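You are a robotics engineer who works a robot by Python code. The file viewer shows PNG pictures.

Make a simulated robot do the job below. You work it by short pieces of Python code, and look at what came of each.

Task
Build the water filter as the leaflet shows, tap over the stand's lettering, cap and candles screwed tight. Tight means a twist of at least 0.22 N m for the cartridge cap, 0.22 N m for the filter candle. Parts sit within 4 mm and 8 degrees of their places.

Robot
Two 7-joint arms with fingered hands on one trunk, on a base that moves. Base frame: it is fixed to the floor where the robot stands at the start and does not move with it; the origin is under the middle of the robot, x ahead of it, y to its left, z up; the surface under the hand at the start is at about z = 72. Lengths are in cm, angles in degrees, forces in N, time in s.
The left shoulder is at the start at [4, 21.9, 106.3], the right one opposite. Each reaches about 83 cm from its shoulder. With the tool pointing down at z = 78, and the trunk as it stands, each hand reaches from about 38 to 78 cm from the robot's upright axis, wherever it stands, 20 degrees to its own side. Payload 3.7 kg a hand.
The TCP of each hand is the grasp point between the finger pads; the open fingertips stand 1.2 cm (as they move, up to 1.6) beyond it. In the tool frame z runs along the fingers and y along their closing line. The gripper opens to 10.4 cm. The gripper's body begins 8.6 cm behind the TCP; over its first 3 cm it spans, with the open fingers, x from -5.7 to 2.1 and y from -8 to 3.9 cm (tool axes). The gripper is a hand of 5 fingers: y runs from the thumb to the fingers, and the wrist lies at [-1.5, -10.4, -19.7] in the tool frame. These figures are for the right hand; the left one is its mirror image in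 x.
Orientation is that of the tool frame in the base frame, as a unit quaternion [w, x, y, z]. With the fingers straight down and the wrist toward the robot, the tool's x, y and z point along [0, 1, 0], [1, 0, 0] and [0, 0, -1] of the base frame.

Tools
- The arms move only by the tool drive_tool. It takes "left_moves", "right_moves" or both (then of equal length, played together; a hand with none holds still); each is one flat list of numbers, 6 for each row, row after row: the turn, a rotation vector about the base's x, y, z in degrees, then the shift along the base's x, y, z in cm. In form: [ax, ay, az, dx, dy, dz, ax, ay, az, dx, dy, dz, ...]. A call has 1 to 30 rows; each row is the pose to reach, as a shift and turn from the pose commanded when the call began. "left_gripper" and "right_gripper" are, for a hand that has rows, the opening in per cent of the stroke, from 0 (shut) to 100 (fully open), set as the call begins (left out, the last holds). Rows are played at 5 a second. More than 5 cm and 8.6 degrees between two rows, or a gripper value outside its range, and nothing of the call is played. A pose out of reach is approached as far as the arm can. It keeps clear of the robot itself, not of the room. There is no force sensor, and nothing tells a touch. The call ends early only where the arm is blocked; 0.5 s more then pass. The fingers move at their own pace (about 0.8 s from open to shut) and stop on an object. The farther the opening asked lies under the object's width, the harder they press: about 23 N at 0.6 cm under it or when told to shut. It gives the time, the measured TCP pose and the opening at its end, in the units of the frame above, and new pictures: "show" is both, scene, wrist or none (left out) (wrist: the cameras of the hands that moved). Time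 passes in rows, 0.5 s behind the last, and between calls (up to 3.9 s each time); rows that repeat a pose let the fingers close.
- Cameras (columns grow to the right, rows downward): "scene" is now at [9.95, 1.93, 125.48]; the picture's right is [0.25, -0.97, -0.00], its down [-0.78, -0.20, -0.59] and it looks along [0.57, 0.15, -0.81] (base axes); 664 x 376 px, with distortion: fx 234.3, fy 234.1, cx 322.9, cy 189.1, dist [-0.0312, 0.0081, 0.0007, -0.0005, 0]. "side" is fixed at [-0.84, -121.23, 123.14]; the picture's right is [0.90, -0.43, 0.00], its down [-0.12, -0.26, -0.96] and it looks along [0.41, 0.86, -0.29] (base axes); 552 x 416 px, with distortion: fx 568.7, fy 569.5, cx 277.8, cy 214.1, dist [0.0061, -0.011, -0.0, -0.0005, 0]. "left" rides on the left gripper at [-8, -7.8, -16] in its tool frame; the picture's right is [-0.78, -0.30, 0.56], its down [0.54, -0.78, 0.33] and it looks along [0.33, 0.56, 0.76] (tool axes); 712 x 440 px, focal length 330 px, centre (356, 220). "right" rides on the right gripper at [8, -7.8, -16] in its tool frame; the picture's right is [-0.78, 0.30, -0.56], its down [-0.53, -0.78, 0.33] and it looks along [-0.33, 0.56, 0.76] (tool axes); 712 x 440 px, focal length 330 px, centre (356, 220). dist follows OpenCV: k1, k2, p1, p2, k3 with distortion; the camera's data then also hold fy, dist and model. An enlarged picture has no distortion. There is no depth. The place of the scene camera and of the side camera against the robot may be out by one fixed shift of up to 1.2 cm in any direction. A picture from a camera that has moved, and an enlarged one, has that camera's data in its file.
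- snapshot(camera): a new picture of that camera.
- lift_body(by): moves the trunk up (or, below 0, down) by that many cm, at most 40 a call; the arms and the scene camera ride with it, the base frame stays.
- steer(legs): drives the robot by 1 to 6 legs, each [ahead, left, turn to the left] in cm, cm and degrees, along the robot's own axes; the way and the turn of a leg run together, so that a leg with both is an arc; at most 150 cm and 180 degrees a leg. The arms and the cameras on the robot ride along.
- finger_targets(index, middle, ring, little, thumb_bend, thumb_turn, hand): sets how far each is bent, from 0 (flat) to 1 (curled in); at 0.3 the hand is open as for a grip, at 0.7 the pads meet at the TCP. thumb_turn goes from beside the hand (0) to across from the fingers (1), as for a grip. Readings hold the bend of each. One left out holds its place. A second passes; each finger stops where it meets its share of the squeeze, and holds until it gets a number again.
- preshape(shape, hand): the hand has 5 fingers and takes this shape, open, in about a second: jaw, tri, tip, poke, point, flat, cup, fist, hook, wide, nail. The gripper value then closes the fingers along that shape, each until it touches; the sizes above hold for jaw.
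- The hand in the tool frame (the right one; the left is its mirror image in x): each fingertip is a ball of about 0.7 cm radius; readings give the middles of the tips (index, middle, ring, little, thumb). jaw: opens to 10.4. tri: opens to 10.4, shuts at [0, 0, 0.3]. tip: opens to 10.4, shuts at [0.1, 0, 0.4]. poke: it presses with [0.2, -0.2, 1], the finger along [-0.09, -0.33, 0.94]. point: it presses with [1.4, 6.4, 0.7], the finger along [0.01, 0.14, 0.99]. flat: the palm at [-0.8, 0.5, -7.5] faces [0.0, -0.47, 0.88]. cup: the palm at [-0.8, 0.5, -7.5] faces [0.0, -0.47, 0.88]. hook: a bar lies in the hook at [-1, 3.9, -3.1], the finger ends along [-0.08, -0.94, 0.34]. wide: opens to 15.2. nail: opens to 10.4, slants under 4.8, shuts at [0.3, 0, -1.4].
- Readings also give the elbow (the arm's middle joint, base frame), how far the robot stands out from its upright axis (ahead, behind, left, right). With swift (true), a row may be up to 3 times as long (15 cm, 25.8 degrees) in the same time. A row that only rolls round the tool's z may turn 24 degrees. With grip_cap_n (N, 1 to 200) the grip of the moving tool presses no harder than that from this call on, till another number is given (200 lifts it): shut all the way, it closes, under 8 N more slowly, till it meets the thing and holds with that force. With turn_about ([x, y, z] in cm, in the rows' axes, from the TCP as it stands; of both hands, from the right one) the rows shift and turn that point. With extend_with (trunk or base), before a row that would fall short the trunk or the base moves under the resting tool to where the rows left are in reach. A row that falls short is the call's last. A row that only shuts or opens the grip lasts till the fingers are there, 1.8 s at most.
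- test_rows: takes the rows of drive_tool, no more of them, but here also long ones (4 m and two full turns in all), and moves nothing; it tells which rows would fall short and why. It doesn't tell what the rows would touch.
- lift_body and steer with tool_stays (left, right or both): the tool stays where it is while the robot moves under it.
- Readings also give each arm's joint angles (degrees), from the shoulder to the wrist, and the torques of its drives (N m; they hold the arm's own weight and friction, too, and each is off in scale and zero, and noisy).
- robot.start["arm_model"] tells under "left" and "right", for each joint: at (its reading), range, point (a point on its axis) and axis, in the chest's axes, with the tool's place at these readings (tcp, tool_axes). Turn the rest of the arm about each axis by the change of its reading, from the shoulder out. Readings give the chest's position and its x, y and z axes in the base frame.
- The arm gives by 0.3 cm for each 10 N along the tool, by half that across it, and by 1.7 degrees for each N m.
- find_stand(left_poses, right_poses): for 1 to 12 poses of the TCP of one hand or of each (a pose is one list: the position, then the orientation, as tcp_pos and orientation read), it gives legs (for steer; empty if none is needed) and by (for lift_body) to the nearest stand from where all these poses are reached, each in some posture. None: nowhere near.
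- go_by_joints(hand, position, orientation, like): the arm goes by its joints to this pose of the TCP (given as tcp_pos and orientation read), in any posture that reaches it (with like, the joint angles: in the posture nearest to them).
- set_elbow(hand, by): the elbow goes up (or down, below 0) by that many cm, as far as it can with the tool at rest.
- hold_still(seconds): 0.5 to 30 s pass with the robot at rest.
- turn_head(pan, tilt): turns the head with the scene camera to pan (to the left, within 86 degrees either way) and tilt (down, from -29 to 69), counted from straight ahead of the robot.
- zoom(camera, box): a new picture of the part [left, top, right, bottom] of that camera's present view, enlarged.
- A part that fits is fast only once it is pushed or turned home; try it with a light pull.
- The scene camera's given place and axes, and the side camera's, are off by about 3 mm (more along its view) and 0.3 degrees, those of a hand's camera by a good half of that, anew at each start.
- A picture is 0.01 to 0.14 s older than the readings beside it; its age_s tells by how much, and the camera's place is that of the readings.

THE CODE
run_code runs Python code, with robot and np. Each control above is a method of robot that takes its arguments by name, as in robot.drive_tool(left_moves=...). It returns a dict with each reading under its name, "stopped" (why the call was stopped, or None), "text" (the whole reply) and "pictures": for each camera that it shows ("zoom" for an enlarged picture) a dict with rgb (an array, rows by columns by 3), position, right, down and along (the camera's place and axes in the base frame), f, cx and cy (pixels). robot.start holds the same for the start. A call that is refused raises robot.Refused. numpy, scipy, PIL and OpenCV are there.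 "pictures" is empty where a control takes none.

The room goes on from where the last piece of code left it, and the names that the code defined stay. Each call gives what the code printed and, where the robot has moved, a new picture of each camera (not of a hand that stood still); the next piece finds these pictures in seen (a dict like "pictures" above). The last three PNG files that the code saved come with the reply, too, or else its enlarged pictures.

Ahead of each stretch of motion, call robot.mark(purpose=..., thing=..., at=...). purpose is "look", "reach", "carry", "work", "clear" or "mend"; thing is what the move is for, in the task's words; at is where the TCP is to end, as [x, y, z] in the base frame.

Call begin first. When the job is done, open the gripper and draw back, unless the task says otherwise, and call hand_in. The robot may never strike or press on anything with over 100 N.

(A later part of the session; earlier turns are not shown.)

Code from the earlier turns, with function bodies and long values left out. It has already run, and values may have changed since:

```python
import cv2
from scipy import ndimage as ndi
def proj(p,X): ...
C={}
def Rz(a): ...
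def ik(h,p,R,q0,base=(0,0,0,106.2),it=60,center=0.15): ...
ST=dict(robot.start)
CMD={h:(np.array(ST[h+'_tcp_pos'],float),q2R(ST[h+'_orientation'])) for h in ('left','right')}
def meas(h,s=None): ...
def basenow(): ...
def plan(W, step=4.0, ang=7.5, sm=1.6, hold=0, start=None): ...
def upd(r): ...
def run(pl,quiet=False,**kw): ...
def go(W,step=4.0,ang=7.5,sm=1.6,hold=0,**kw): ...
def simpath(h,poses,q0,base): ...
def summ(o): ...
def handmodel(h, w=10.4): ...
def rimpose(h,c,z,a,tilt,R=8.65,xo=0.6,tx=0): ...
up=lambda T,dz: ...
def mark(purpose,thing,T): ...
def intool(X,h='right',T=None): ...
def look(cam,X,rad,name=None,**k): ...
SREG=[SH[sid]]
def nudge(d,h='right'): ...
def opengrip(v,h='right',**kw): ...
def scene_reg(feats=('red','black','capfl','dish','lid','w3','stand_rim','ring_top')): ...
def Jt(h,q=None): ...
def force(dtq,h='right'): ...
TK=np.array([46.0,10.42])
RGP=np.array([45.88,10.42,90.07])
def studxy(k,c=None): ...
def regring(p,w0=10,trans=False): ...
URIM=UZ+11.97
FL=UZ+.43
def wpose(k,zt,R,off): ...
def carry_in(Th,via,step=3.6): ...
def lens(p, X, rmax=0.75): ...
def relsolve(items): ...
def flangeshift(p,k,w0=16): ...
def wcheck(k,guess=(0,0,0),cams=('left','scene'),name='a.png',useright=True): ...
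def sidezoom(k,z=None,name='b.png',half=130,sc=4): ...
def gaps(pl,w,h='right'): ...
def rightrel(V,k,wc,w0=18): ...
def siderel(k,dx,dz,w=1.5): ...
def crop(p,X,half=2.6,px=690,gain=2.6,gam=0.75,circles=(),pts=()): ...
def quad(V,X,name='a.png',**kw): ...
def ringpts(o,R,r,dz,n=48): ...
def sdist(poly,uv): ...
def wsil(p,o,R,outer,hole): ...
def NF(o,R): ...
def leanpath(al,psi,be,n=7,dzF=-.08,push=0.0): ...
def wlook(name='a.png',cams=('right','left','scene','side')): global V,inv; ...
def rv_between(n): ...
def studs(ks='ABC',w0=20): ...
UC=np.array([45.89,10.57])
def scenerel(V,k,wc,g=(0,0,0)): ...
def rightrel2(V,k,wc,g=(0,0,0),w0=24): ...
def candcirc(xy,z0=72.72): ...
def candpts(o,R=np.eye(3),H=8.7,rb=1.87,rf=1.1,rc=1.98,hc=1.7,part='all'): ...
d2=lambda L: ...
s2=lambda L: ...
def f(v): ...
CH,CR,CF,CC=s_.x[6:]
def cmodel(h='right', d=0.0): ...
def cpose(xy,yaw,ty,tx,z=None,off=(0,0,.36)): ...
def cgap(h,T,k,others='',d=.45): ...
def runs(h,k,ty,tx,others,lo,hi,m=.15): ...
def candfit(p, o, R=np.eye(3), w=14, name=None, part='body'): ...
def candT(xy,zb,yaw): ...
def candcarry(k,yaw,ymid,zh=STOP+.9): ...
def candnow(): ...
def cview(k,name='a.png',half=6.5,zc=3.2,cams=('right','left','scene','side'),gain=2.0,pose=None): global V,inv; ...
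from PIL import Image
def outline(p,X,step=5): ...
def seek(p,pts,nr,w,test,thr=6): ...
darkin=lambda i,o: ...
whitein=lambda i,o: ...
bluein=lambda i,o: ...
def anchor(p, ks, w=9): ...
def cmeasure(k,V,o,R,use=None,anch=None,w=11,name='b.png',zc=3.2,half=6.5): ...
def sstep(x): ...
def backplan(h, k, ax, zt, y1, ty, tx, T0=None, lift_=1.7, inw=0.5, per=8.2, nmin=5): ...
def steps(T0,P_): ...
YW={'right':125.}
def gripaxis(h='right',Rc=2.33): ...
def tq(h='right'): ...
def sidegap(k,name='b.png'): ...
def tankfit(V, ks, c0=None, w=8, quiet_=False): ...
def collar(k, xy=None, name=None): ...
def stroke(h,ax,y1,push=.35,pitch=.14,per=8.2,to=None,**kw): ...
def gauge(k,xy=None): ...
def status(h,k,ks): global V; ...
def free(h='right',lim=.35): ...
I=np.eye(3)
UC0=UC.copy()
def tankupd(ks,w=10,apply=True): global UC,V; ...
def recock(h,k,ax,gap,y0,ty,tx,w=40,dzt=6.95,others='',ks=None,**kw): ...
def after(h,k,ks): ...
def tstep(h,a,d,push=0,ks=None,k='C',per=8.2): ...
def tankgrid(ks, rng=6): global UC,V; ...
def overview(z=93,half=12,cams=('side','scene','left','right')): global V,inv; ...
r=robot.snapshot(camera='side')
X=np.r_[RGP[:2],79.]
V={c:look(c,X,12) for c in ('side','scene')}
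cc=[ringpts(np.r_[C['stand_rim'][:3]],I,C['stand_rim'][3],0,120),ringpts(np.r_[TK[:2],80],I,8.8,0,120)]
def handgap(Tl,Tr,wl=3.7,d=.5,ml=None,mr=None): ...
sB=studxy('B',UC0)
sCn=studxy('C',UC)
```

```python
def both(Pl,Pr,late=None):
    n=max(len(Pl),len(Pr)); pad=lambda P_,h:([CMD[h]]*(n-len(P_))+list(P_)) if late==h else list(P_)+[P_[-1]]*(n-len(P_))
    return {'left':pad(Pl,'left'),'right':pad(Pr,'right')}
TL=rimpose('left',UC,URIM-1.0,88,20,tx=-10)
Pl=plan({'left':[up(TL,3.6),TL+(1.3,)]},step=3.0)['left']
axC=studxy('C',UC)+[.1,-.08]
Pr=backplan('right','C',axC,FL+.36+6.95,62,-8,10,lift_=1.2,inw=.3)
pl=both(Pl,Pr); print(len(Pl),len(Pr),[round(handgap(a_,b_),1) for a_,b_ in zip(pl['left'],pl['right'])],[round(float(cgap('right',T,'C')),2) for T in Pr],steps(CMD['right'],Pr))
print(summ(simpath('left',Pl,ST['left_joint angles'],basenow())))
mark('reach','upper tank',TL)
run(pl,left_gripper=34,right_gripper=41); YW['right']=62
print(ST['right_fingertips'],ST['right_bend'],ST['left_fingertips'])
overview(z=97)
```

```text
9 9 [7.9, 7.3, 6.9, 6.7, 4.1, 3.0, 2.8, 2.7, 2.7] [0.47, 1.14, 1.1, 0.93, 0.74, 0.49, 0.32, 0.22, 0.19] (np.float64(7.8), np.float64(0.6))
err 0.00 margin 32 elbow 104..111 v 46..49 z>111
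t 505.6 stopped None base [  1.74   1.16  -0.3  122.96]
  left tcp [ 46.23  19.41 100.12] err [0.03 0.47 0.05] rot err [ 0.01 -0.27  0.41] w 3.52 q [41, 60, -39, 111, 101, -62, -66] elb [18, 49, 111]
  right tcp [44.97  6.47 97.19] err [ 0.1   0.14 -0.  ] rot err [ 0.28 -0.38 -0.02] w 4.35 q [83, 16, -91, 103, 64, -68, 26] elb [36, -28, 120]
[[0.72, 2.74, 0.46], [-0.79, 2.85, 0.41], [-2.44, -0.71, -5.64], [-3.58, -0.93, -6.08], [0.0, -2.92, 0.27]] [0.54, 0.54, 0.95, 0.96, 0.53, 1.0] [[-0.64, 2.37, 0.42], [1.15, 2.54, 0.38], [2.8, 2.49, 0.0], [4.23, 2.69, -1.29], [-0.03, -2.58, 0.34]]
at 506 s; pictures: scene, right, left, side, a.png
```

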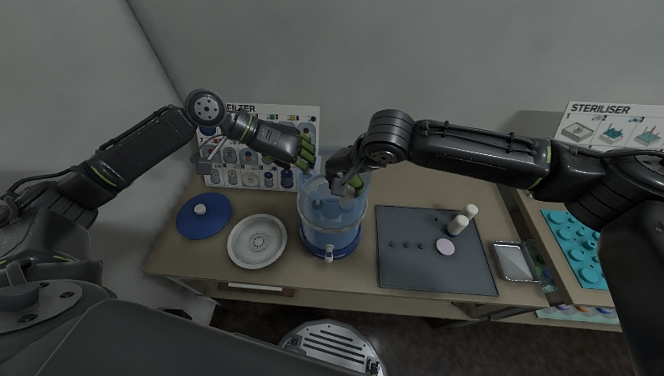

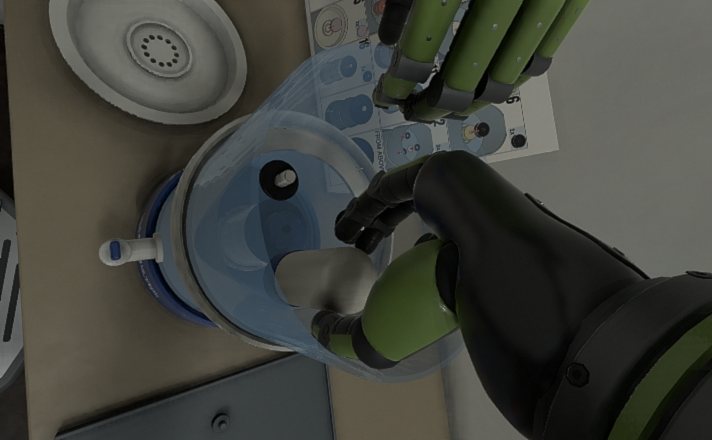

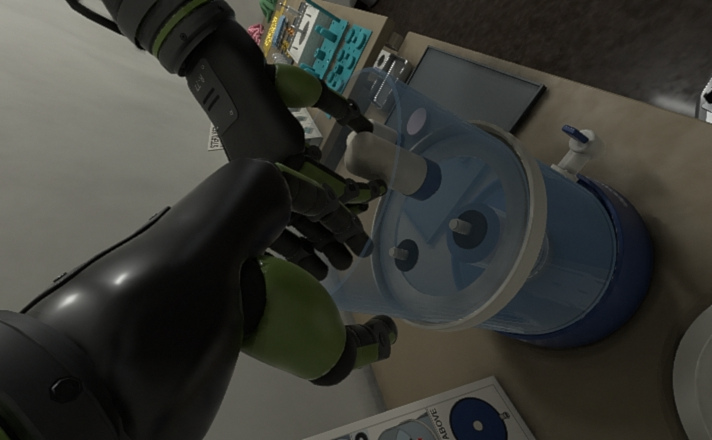

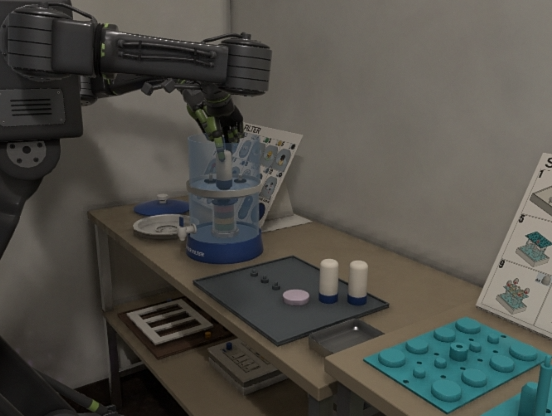

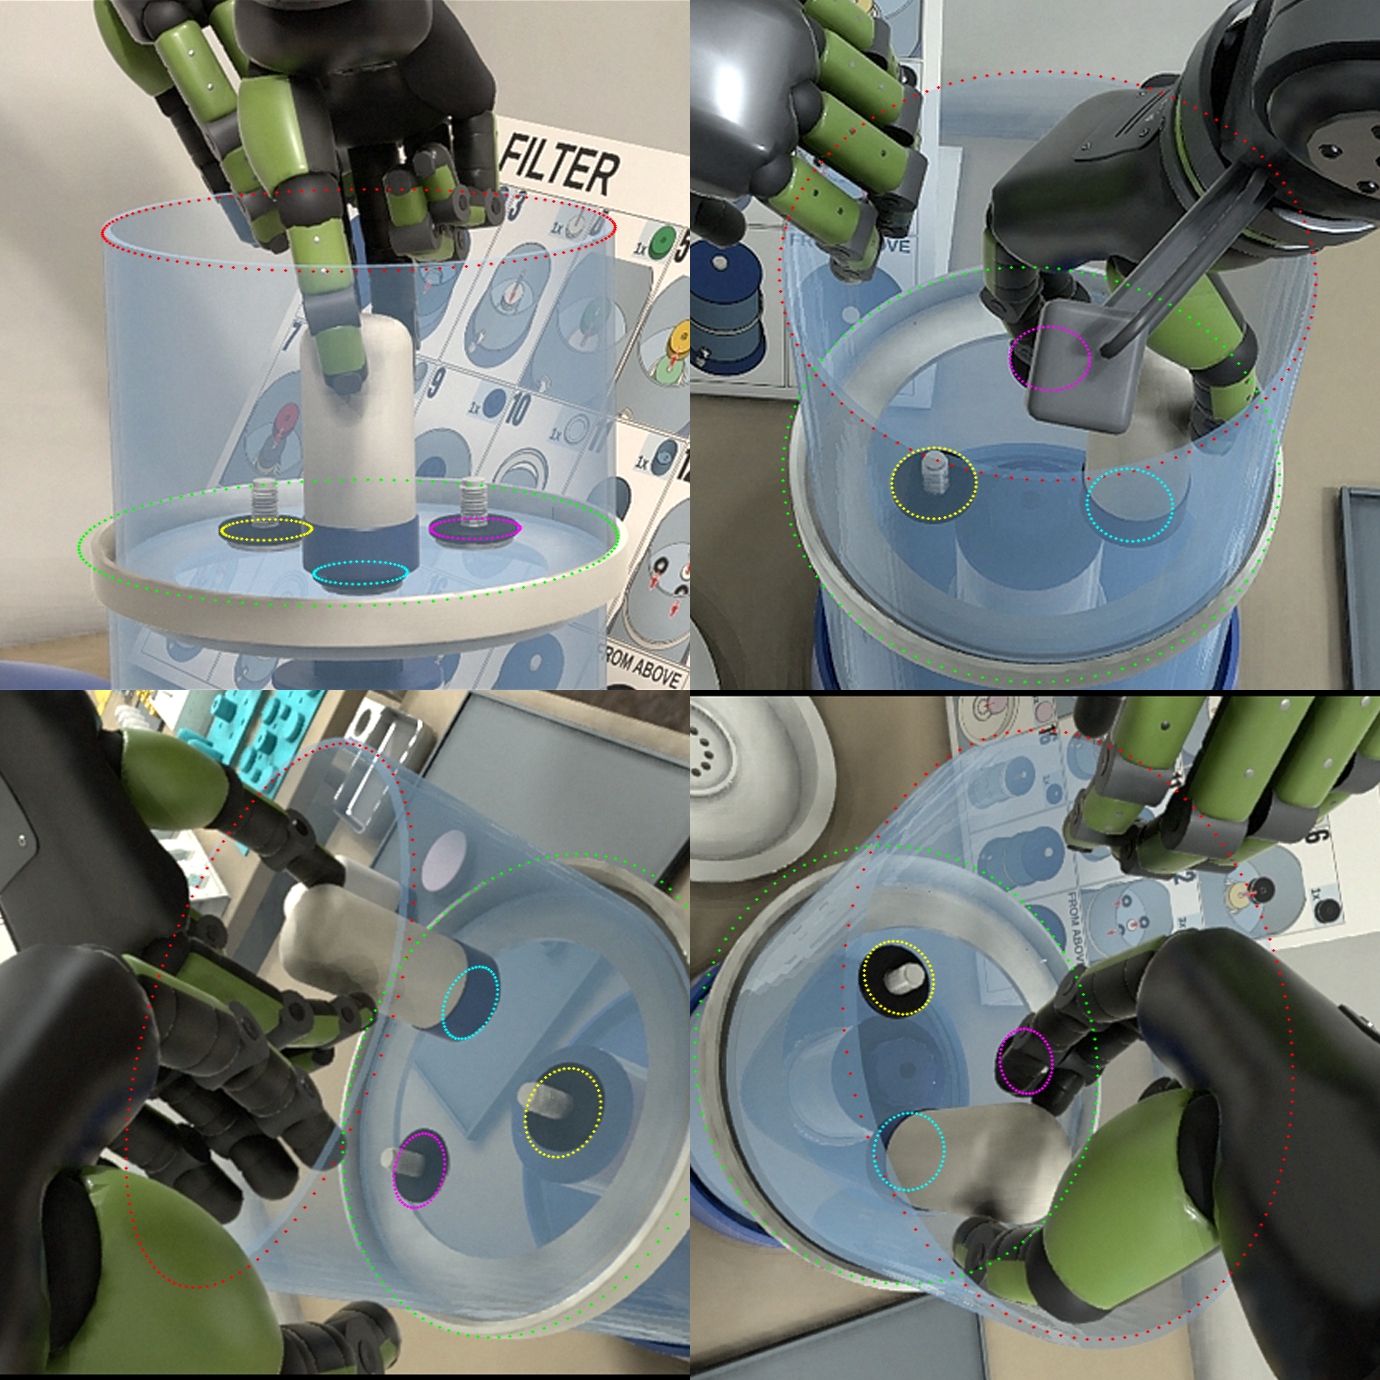

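```python
mark('work','upper tank',TL)
opengrip(0,'left'); print(ST['left_fingertips'],ST['left_gripper_width'])
mark('work','filter candle',CMD['right'])
r=robot.finger_targets(thumb_turn=.88,hand='right'); upd(r); print(ST['right_fingertips'],ST['right_bend'])
tankgrid({'scene':'A','left':'AB','side':'AB'})
overview(z=97)
```

```text
[[-0.57, 0.89, 0.41], [1.11, 0.91, 0.35], [2.71, 1.38, -0.08], [4.25, 0.57, -1.17], [-0.08, -0.26, 0.14]] 0.37
[[0.72, 2.74, 0.46], [-0.79, 2.85, 0.41], [-2.44, -0.71, -5.64], [-3.58, -0.93, -6.08], [1.87, -3.11, 0.38]] [0.54, 0.54, 0.95, 0.96, 0.54, 0.89]
  tank [46.02 10.39] B 3.3 studs {'A': [43.63, 13.97], 'B': [50.31, 10.64], 'C': [44.08, 6.56]}
at 509 s; pictures: scene, left, side, a.png
```

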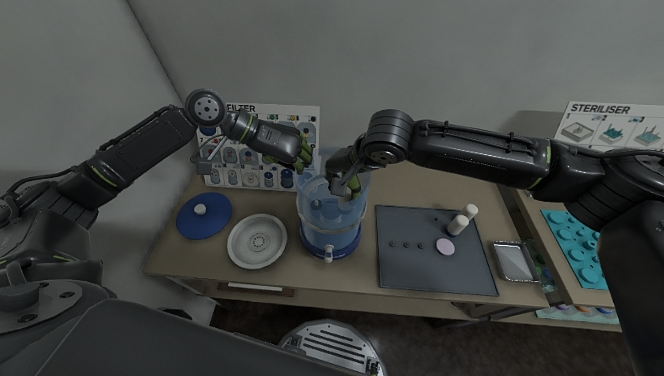

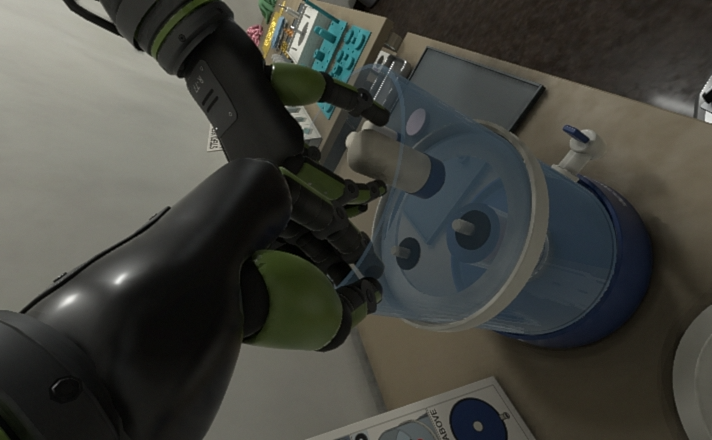

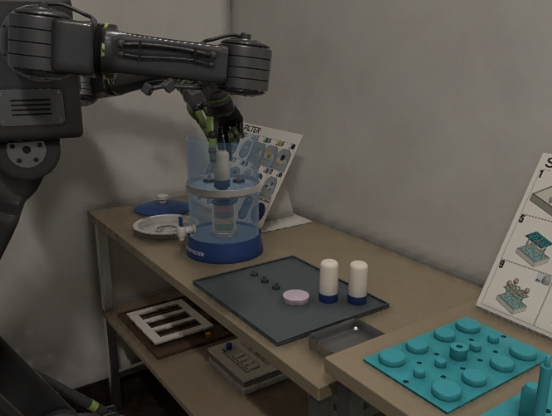

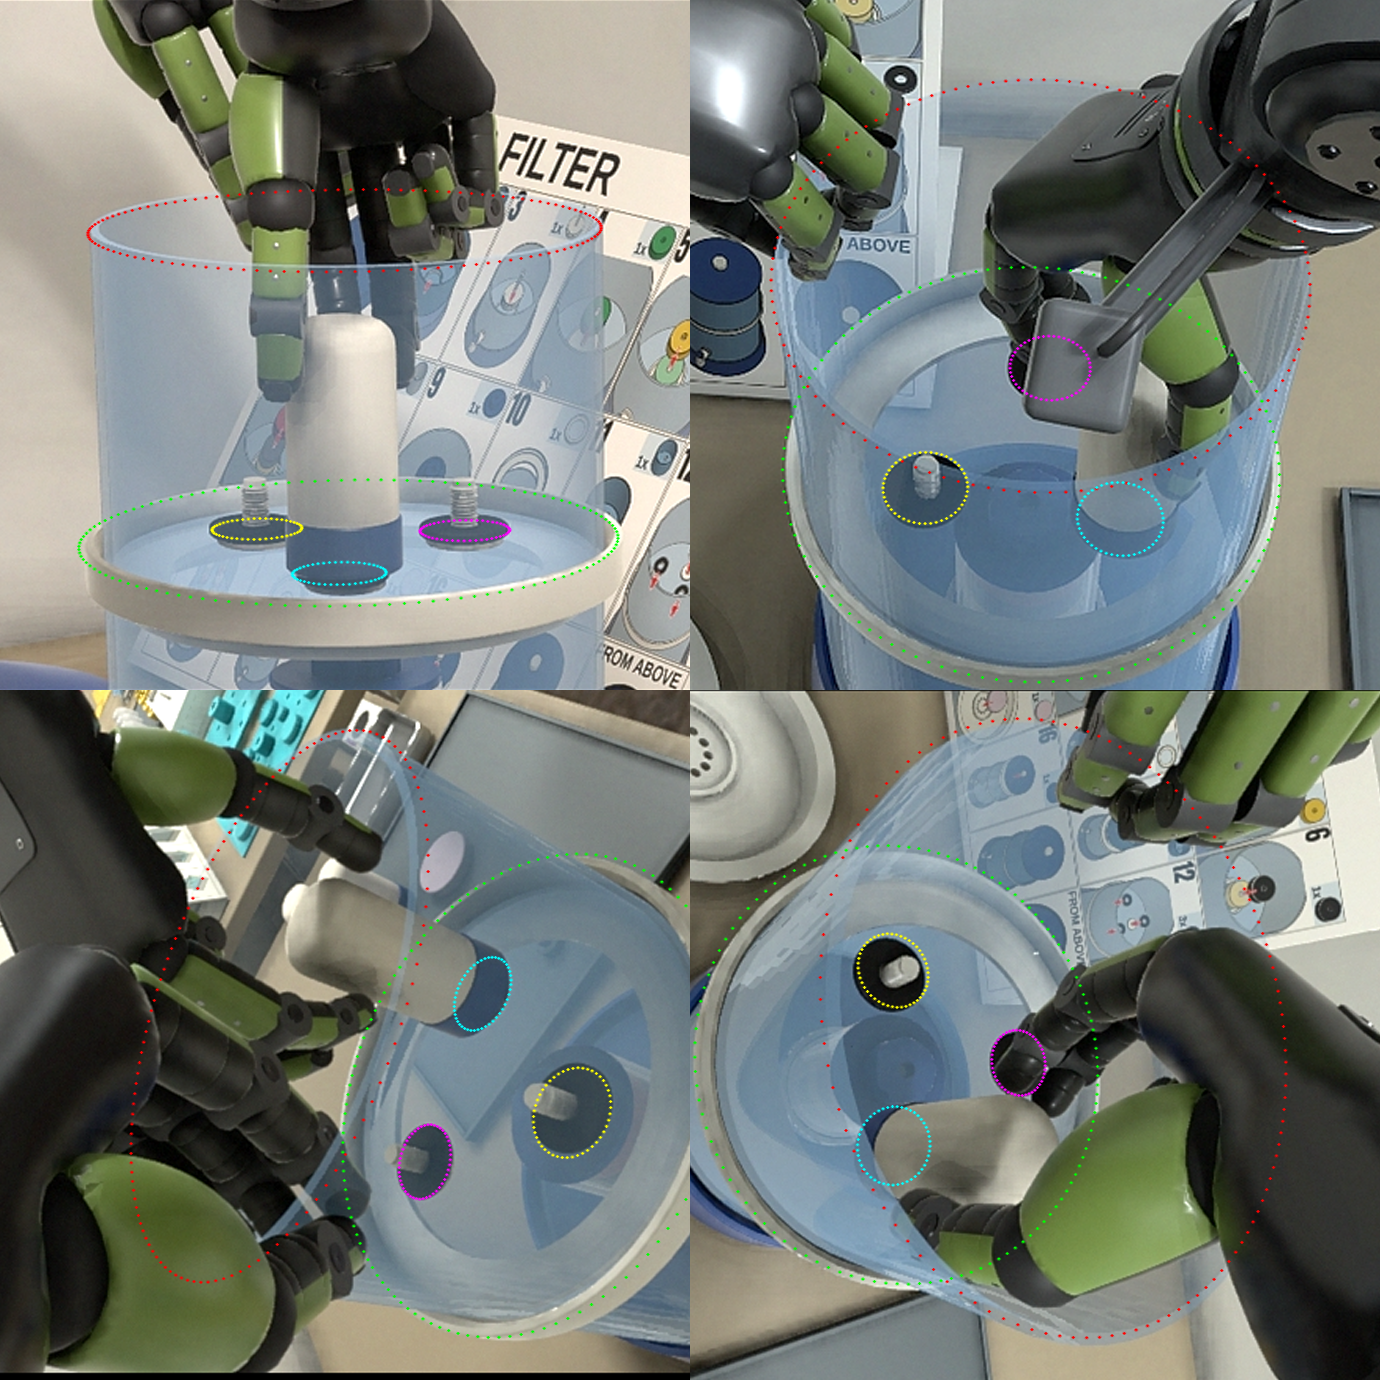

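```python
mark('mend','upper tank',TL)
r=robot.finger_targets(thumb_turn=.94,hand='right'); upd(r); print(ST['right_fingertips'],ST['right_bend'])
def about(T,c,ang,d=(0,0,0)):
    c=np.r_[c[:2],0]; R=Rz(ang); return (c+R@(T[0]-c)+np.array(d,float),R@T[1])
# the left hand gripped with the tank at (46.5,10.27), B=6.6
TL2=about(CMD['left'],np.array([46.5,10.27]),9.0,(-.5,.03,0))
TR2=nudge((.31,-.4,0))
mark('mend','upper tank',TL2)
go({'left':[TL2+(.5,)],'right':[TR2+(.5,)]},sm=1.0)
print(ST['left_fingertips'])
tankgrid({'scene':'A','left':'AB','side':'AB'})
overview(z=97)
```

```text
[[0.72, 2.74, 0.46], [-0.79, 2.85, 0.41], [-2.44, -0.71, -5.64], [-3.58, -0.93, -6.08], [0.44, -3.01, 0.28]] [0.54, 0.54, 0.95, 0.96, 0.53, 0.98]
t 512.7 stopped None base [  1.75   1.19  -0.3  122.96]
  left tcp [ 44.41  19.   100.04] err [ 0.06  0.19 -0.03] rot err [0.   0.1  0.02] w 0.32 q [38, 64, -39, 120, 92, -55, -51] elb [16, 51, 112]
  right tcp [45.16  5.97 97.21] err [-0.02  0.04  0.02] rot err [ 0.2  -0.27 -0.29] w 4.42 q [83, 17, -90, 103, 64, -67, 26] elb [36, -29, 119]
[[-0.68, 0.75, 0.4], [1.15, 0.89, 0.33], [2.77, 1.3, -0.15], [4.25, 0.57, -1.17], [-0.02, -0.26, 0.11]]
  tank [45.79 10.22] B 14.4 studs {'A': [42.75, 13.27], 'B': [49.95, 11.3], 'C': [44.62, 6.08]}
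at 513 s; pictures: scene, right, left, side, a.png
```

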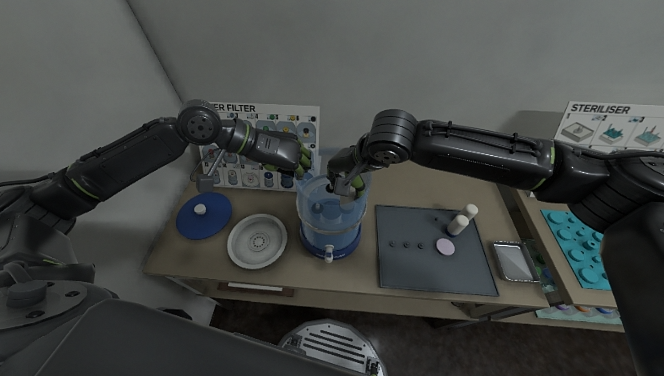

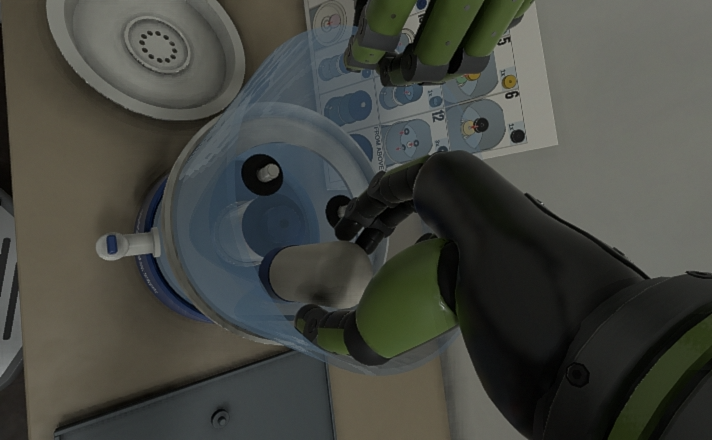

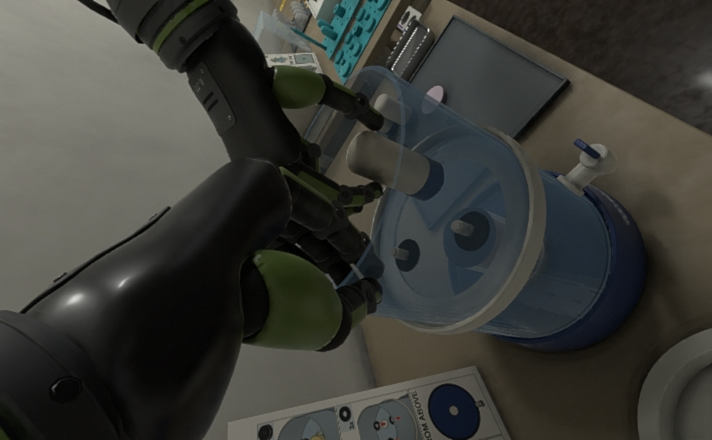

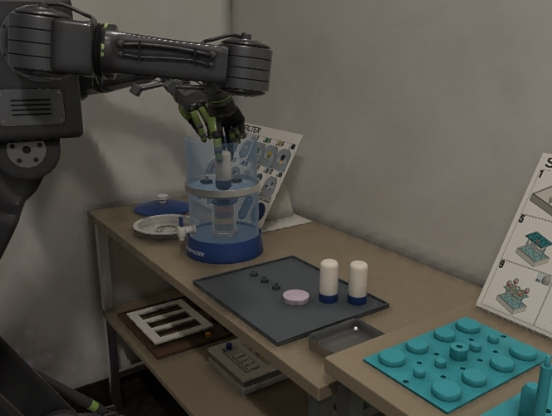

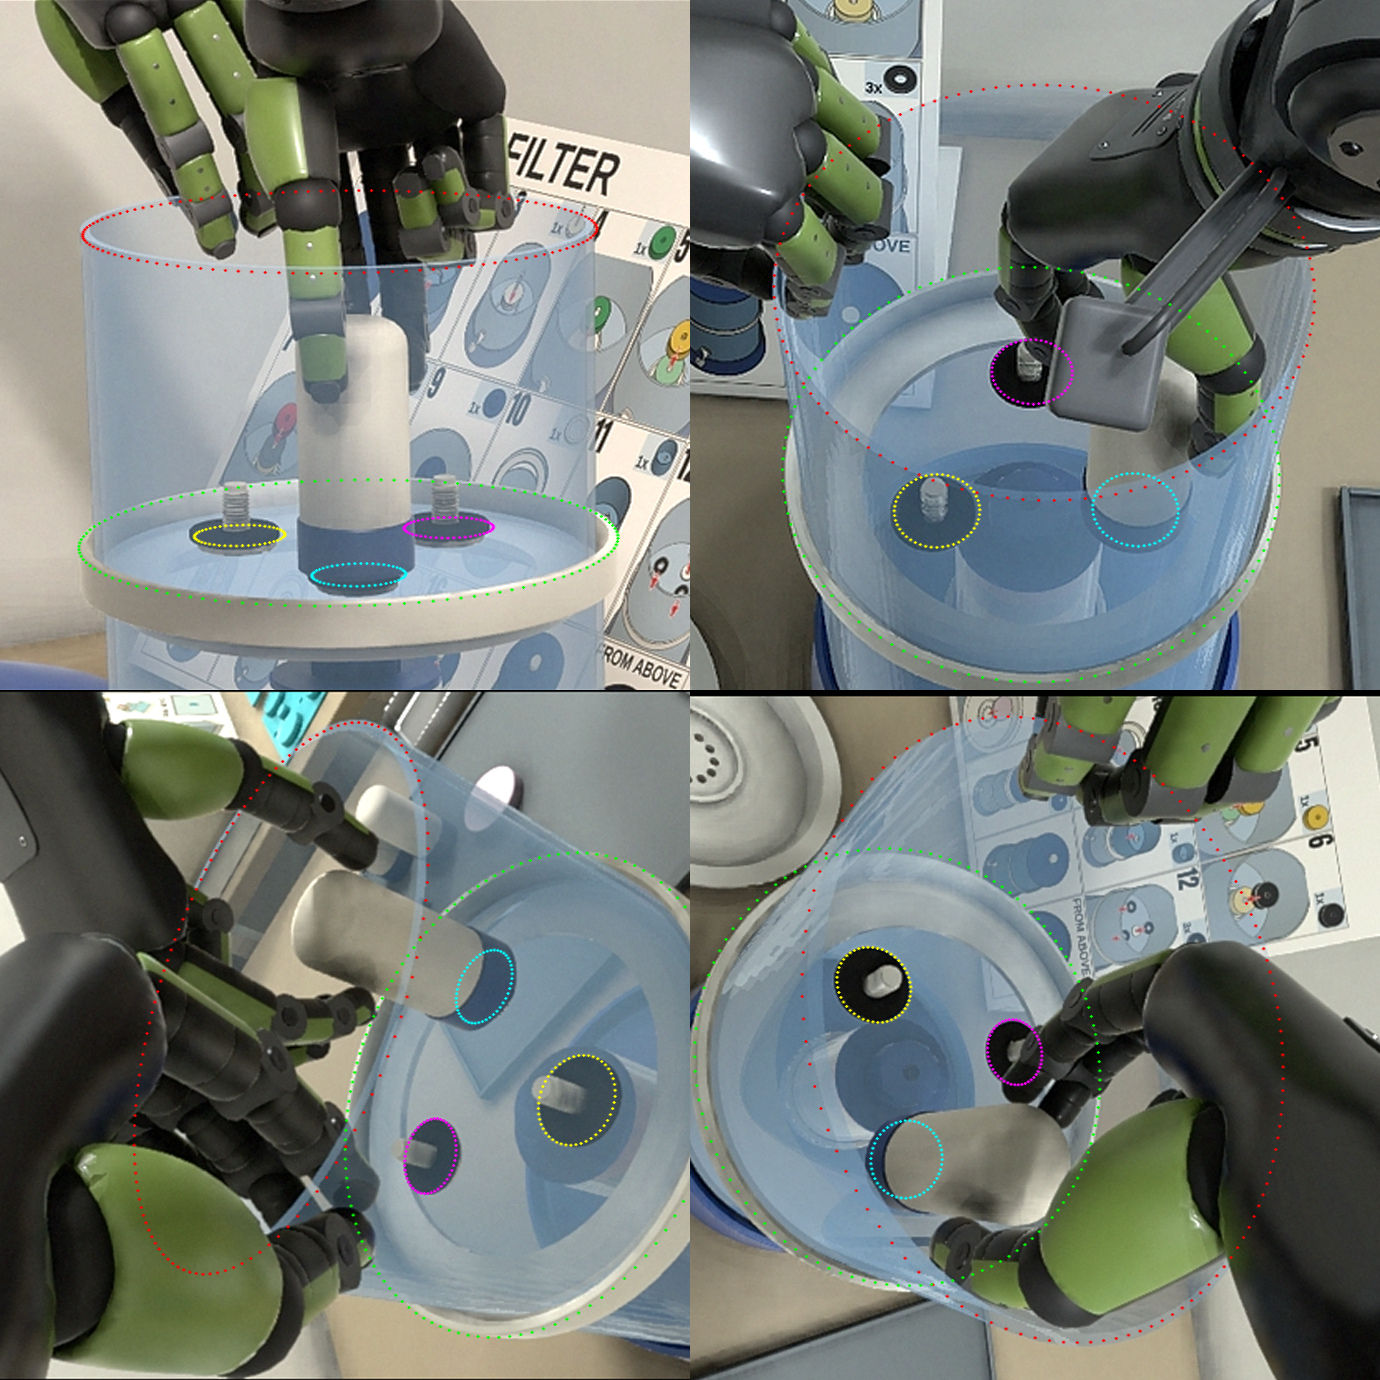

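```python
print(ST['right_fingertips'],ST['right_bend'])
print(intool(np.r_[studxy('C',UC),96.84],'right',meas('right')).round(2), intool(np.r_[studxy('C',UC),96.84],'right').round(2))
o=np.r_[studxy('C',UC),FL+.36]
p=look('right',o+[0,0,7],4); d=candfit(p,o,I,w=16); print(d)
x,res=relsolve([(p,o+[0,0,7],proj(p,o+[0,0,7])+d,1.)]); print(x)
pts=[meas('right')[0]+meas('right')[1]@np.array(t) for t in np.array(ST['right_fingertips'])[[0,1,4]]]
im,_=crop(p,o+[0,0,7],half=5,gain=2.2,pts=pts,circles=[ringpts(o,I,CR,7.0)]); Image.fromarray(im).save('a.png')
```

```text
[[0.72, 2.74, 0.46], [-0.79, 2.85, 0.41], [-2.44, -0.71, -5.64], [-3.58, -0.93, -6.08], [0.88, -3.01, 0.31]] [0.54, 0.54, 0.95, 0.96, 0.53, 0.95]
[ 0.57 -0.1   0.31] [ 0.6  -0.07  0.29]
[7. 5.]
[ 0.11 -0.09  0.07]
at 513 s; pictures: a.png
```

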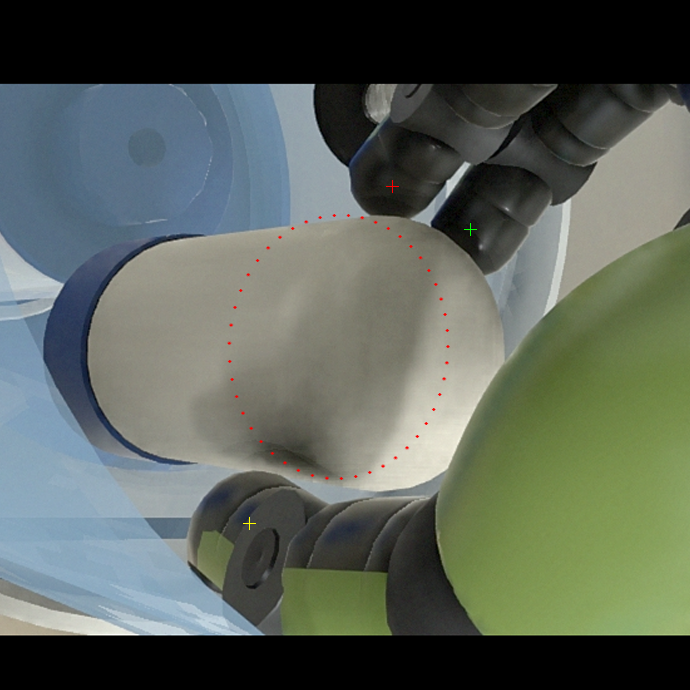

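```python
tR0=tq(); tL0=tq('left')
mark('work','filter candle',CMD['right'])
r=robot.finger_targets(index=.72,middle=.72,thumb_bend=.72,hand='right'); upd(r); print(ST['right_fingertips'],ST['right_bend'])
a=gripaxis(); print(a.round(2),force(tq()-tR0))
assert 2.1<a[2]<2.7
def tstep2(h,a,d,push=0,per=5):
    o='left' if h=='right' else 'right'
    stroke(h,a,YW[h]-d,push=push,per=per)
    print('  yaw',YW[h],force(tq(h)-tR0,h),(tq(h)-tR0).round(2),'\n  tips',np.array(ST[h+'_fingertips'])[[0,1,4]].tolist(),ST[h+'_bend'],'\n  holder',force(tq(o)-tL0,o))
tstep2('right',a,16,push=.15)
tankgrid({'scene':'A','left':'AB','side':'AB'}); print(gauge('C'))
overview(z=97)
```

```text
[[0.81, 2.3, 0.6], [-1.23, 1.61, 0.52], [-2.44, -0.71, -5.64], [-3.58, -0.93, -6.08], [0.89, -2.53, 0.52]] [0.55, 0.62, 0.95, 0.96, 0.64, 0.96]
[44.76  5.89  2.41] F [ 1.  -2.  -2.3] T [-0.    0.02  0.1 ] (+-0.07 on Tz)
t 515.3 stopped None base [  1.82   1.2   -0.3  122.83]
  right tcp [45.09  6.05 97.28] err [-0.08  0.24  0.25] rot err [ 0.41 -0.37  0.54] w 3.29 q [84, 15, -91, 104, 59, -74, 44] elb [37, -27, 119]
  yaw 46 F [ 0.1 -2.2 -4.7] T [-0.17 -0.16 -0.22] (+-0.07 on Tz) [-1.35  0.89 -2.48 -0.64  0.05 -0.95  0.  ] 
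  tips [[0.87, 2.24, 0.6], [-1.21, 1.57, 0.49], [0.39, -2.48, 0.47]] [0.56, 0.62, 0.95, 0.96, 0.63, 0.99] 
  holder F [-1.2  4.1  2.4] T [-0.02 -0.02  0.02] (+-0.14 on Tz)
  tank [45.86 10.23] B 15.1 studs {'A': [42.8, 13.24], 'B': [50.01, 11.35], 'C': [44.75, 6.07]}
0.007909250639712581
at 515 s; pictures: scene, right, side, a.png
```

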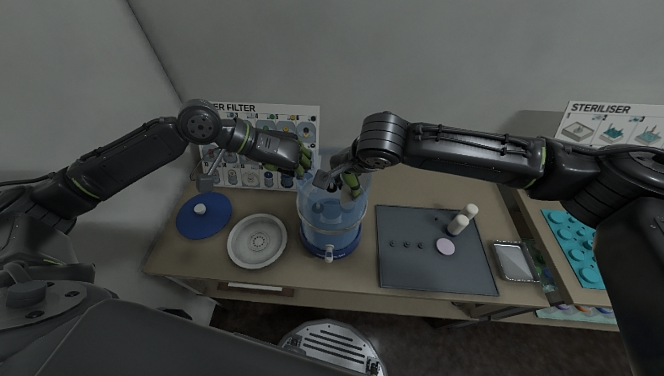

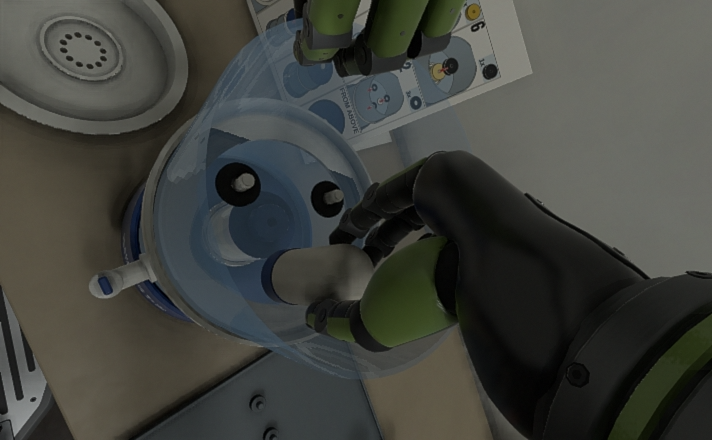

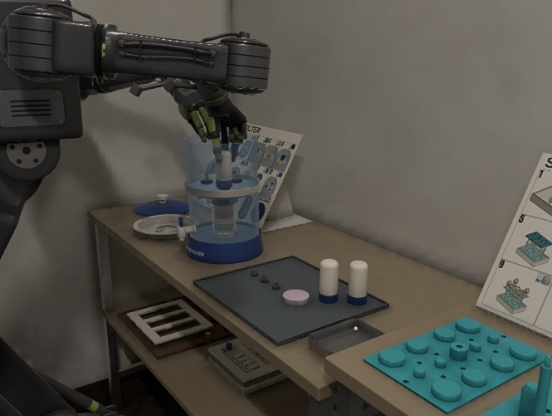

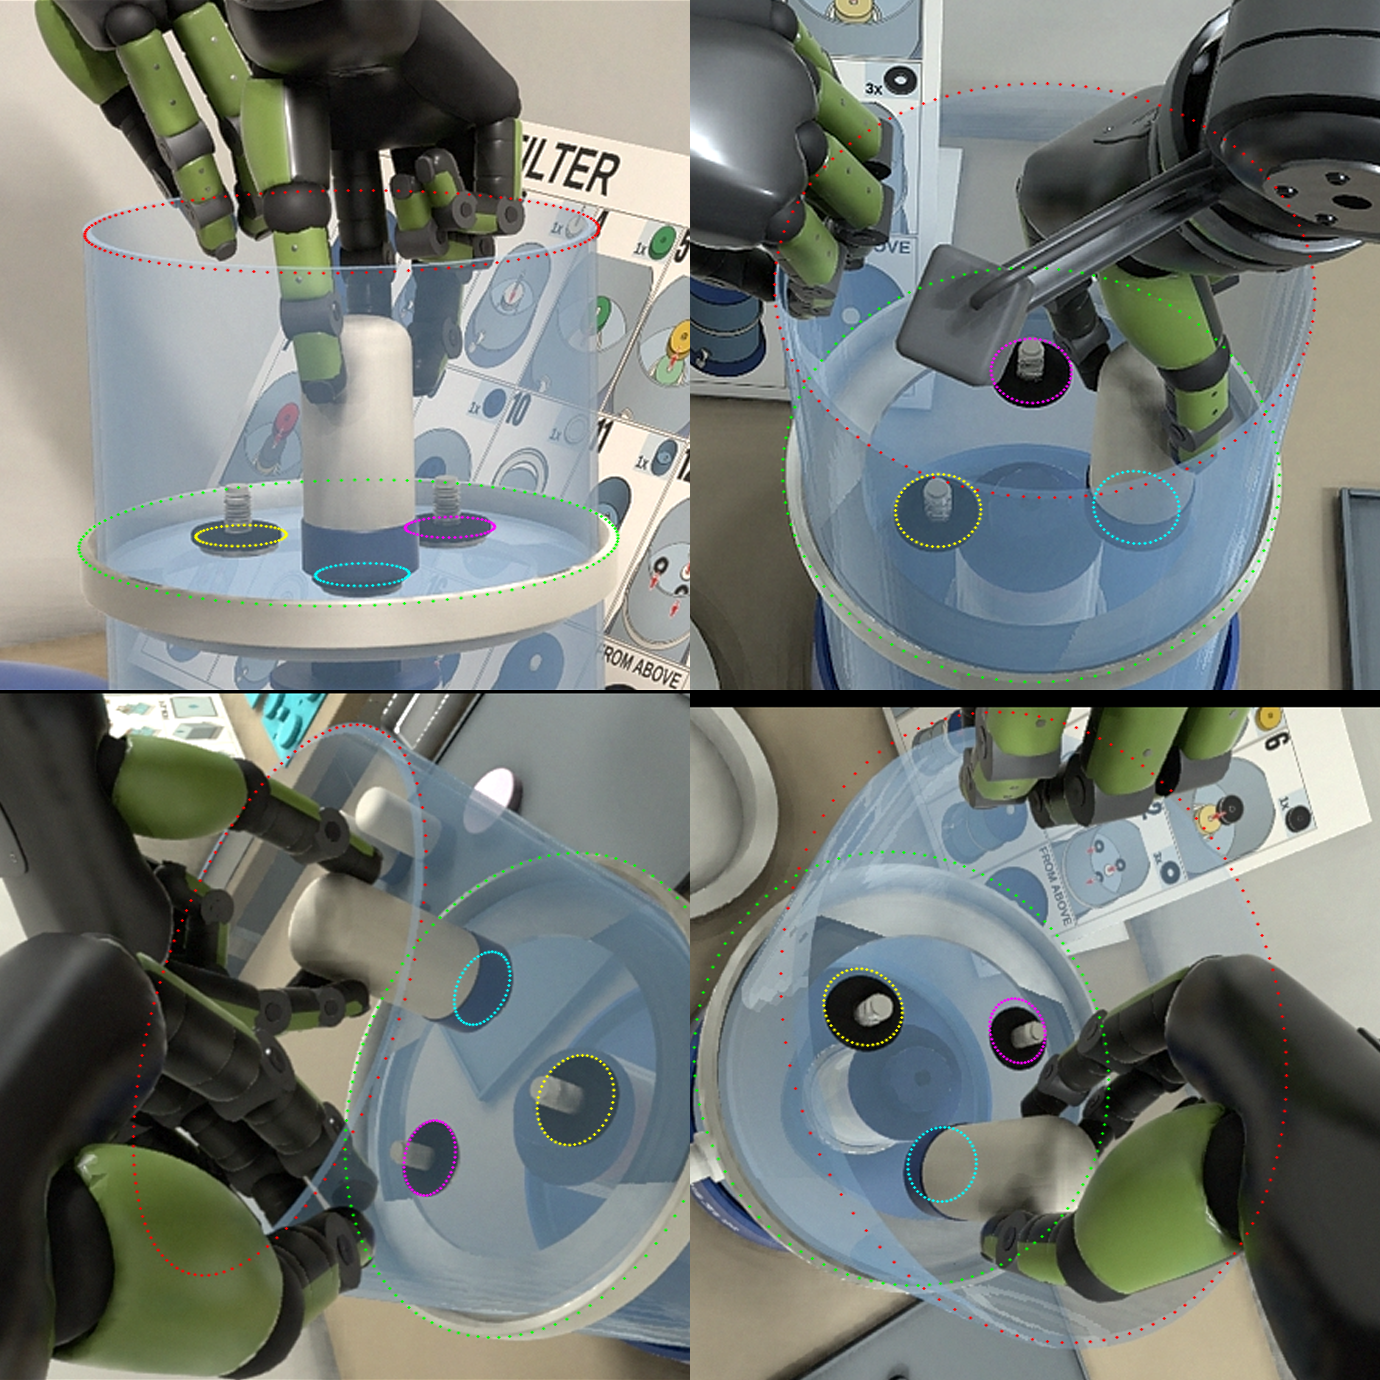

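```python
t1=tq()
tstep2('right',a,16,push=.0); print(force(tq()-t1),(tq()-t1).round(2))
tankgrid({'scene':'A','left':'AB','side':'AB'}); print(gauge('C'))
overview(z=97)
```

```text
t 516.6 stopped None base [  1.84   1.2   -0.3  122.83]
  right tcp [45.11  5.77 97.1 ] err [-0.02  0.07  0.07] rot err [ 0.23 -0.31 -0.04] w 3.36 q [83, 12, -91, 103, 55, -83, 61] elb [37, -26, 119]
  yaw 30 F [ 0.5 -0.6 -3.1] T [-0.13 -0.33 -0.22] (+-0.07 on Tz) [-1.2   0.39 -1.11 -0.2  -0.32 -0.5   0.06] 
  tips [[0.89, 2.31, 0.58], [-1.17, 1.44, 0.35], [0.06, -2.51, 0.46]] [0.56, 0.65, 0.95, 0.96, 0.63, 1.0] 
  holder F [-0.8  3.   2.1] T [-0.13  0.04 -0.13] (+-0.14 on Tz)
F [0.4 1.7 1.7] T [ 0.07 -0.11  0.03] (+-0.07 on Tz) [ 0.15 -0.5   1.37  0.44 -0.37  0.45  0.06]
  tank [45.85 10.2 ] B 14.8 studs {'A': [42.79, 13.23], 'B': [50.0, 11.3], 'C': [44.72, 6.05]}
0.0324247071527418
at 517 s; pictures: scene, right, side, a.png
```

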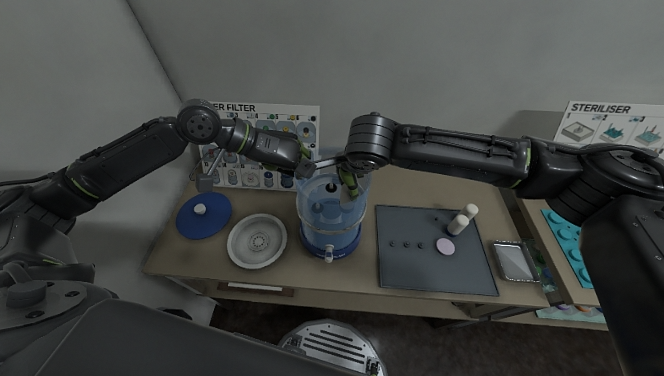

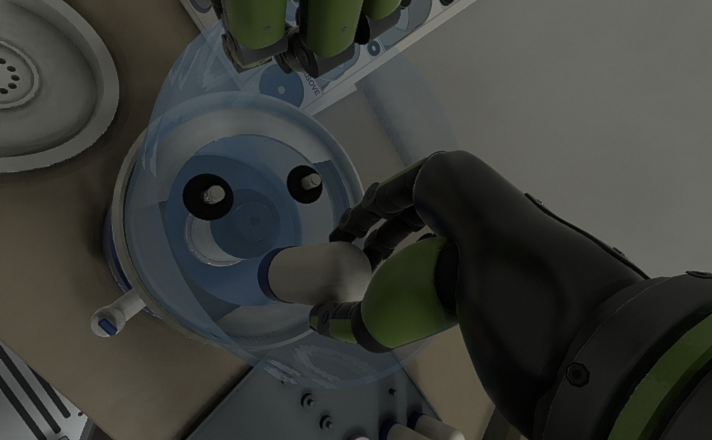

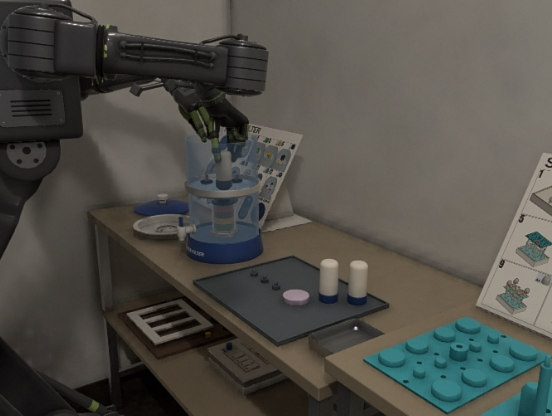

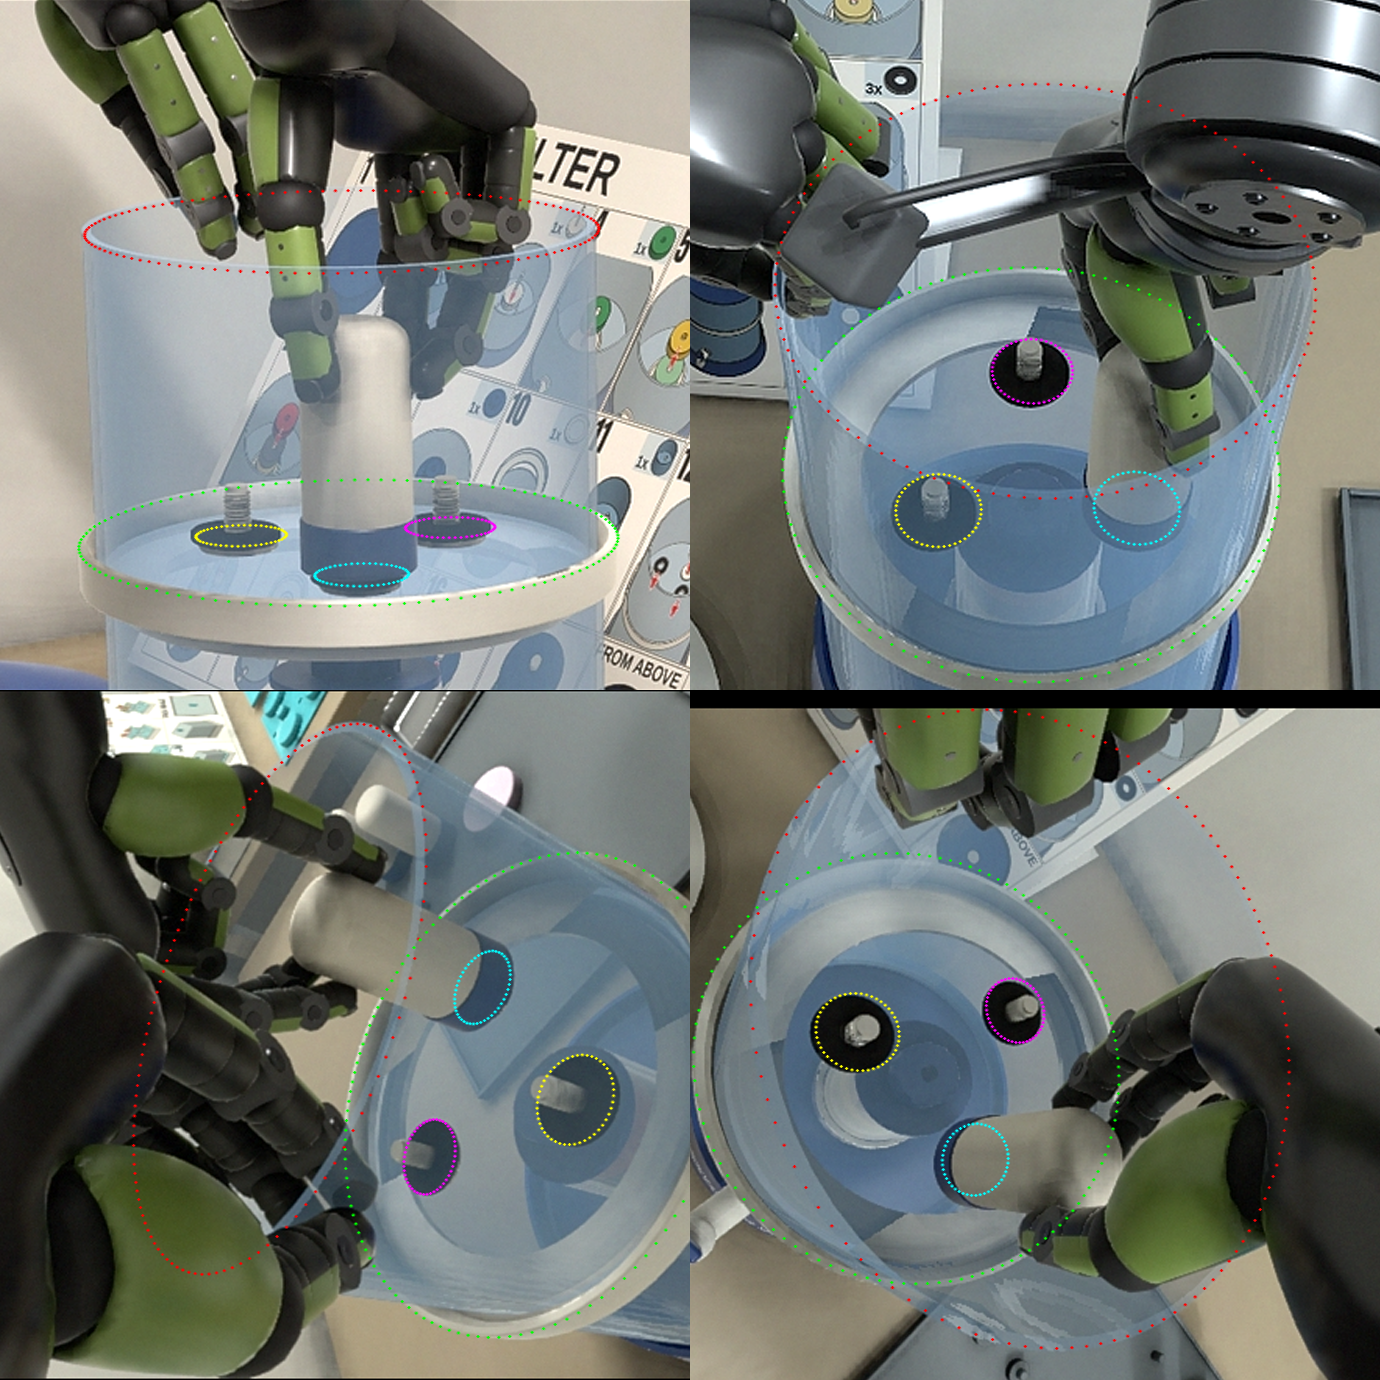

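```python
def unwrap(p,xy,a0,z0=FL+2.3,z1=FL+7.9,da=65,r=1.88,res=.02):
    aa=np.radians(a0+np.arange(-da,da,np.degrees(res/r))); zz=np.arange(z1,z0,-res); A,Z=np.meshgrid(aa,zz)
    q=proj(p,np.stack([xy[0]+r*np.cos(A),xy[1]+r*np.sin(A),Z],-1))-.5
    return ndi.map_coordinates(p['rgb'].astype(float).mean(2),[q[...,1],q[...,0]],order=1,mode='nearest')
def texpic(cam,xy,n=1,**k):
    L=[look(cam,np.r_[xy,FL+5.2],3.2) for _ in range(n)]; u=L[0]['position'][:2]-xy; a0=np.degrees(np.arctan2(u[1],u[0]))
    return np.mean([unwrap(p,xy,a0,**k) for p in L],0),a0,L[0]
xy=studxy('C',UC); ims=[]
for c in ('left','right','side'):
    U,a0,p=texpic(c,xy,n=4); H=ndi.gaussian_filter(U,1.2)-ndi.gaussian_filter(U,10); print(c,a0,H.std(),U.mean()); ims.append(np.clip(128+H*70,0,255).astype(np.uint8))
Image.fromarray(cv2.resize(np.hstack(ims),None,fx=2,fy=2)).save('a.png')
p=look('left',np.r_[xy,FL+6],3.5); Image.fromarray(np.clip(p['rgb']*2.2,0,255).astype(np.uint8)).resize((1424,880)).save('b.png')
```

```text
left 122.69551867201598 1.5055933500625998 64.47904732196147
right 147.51027165828077 2.0832266257494383 57.736352776623136
side -109.75052854978343 2.6435867647834517 81.10605471828427
at 517 s; pictures: a.png, b.png
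```

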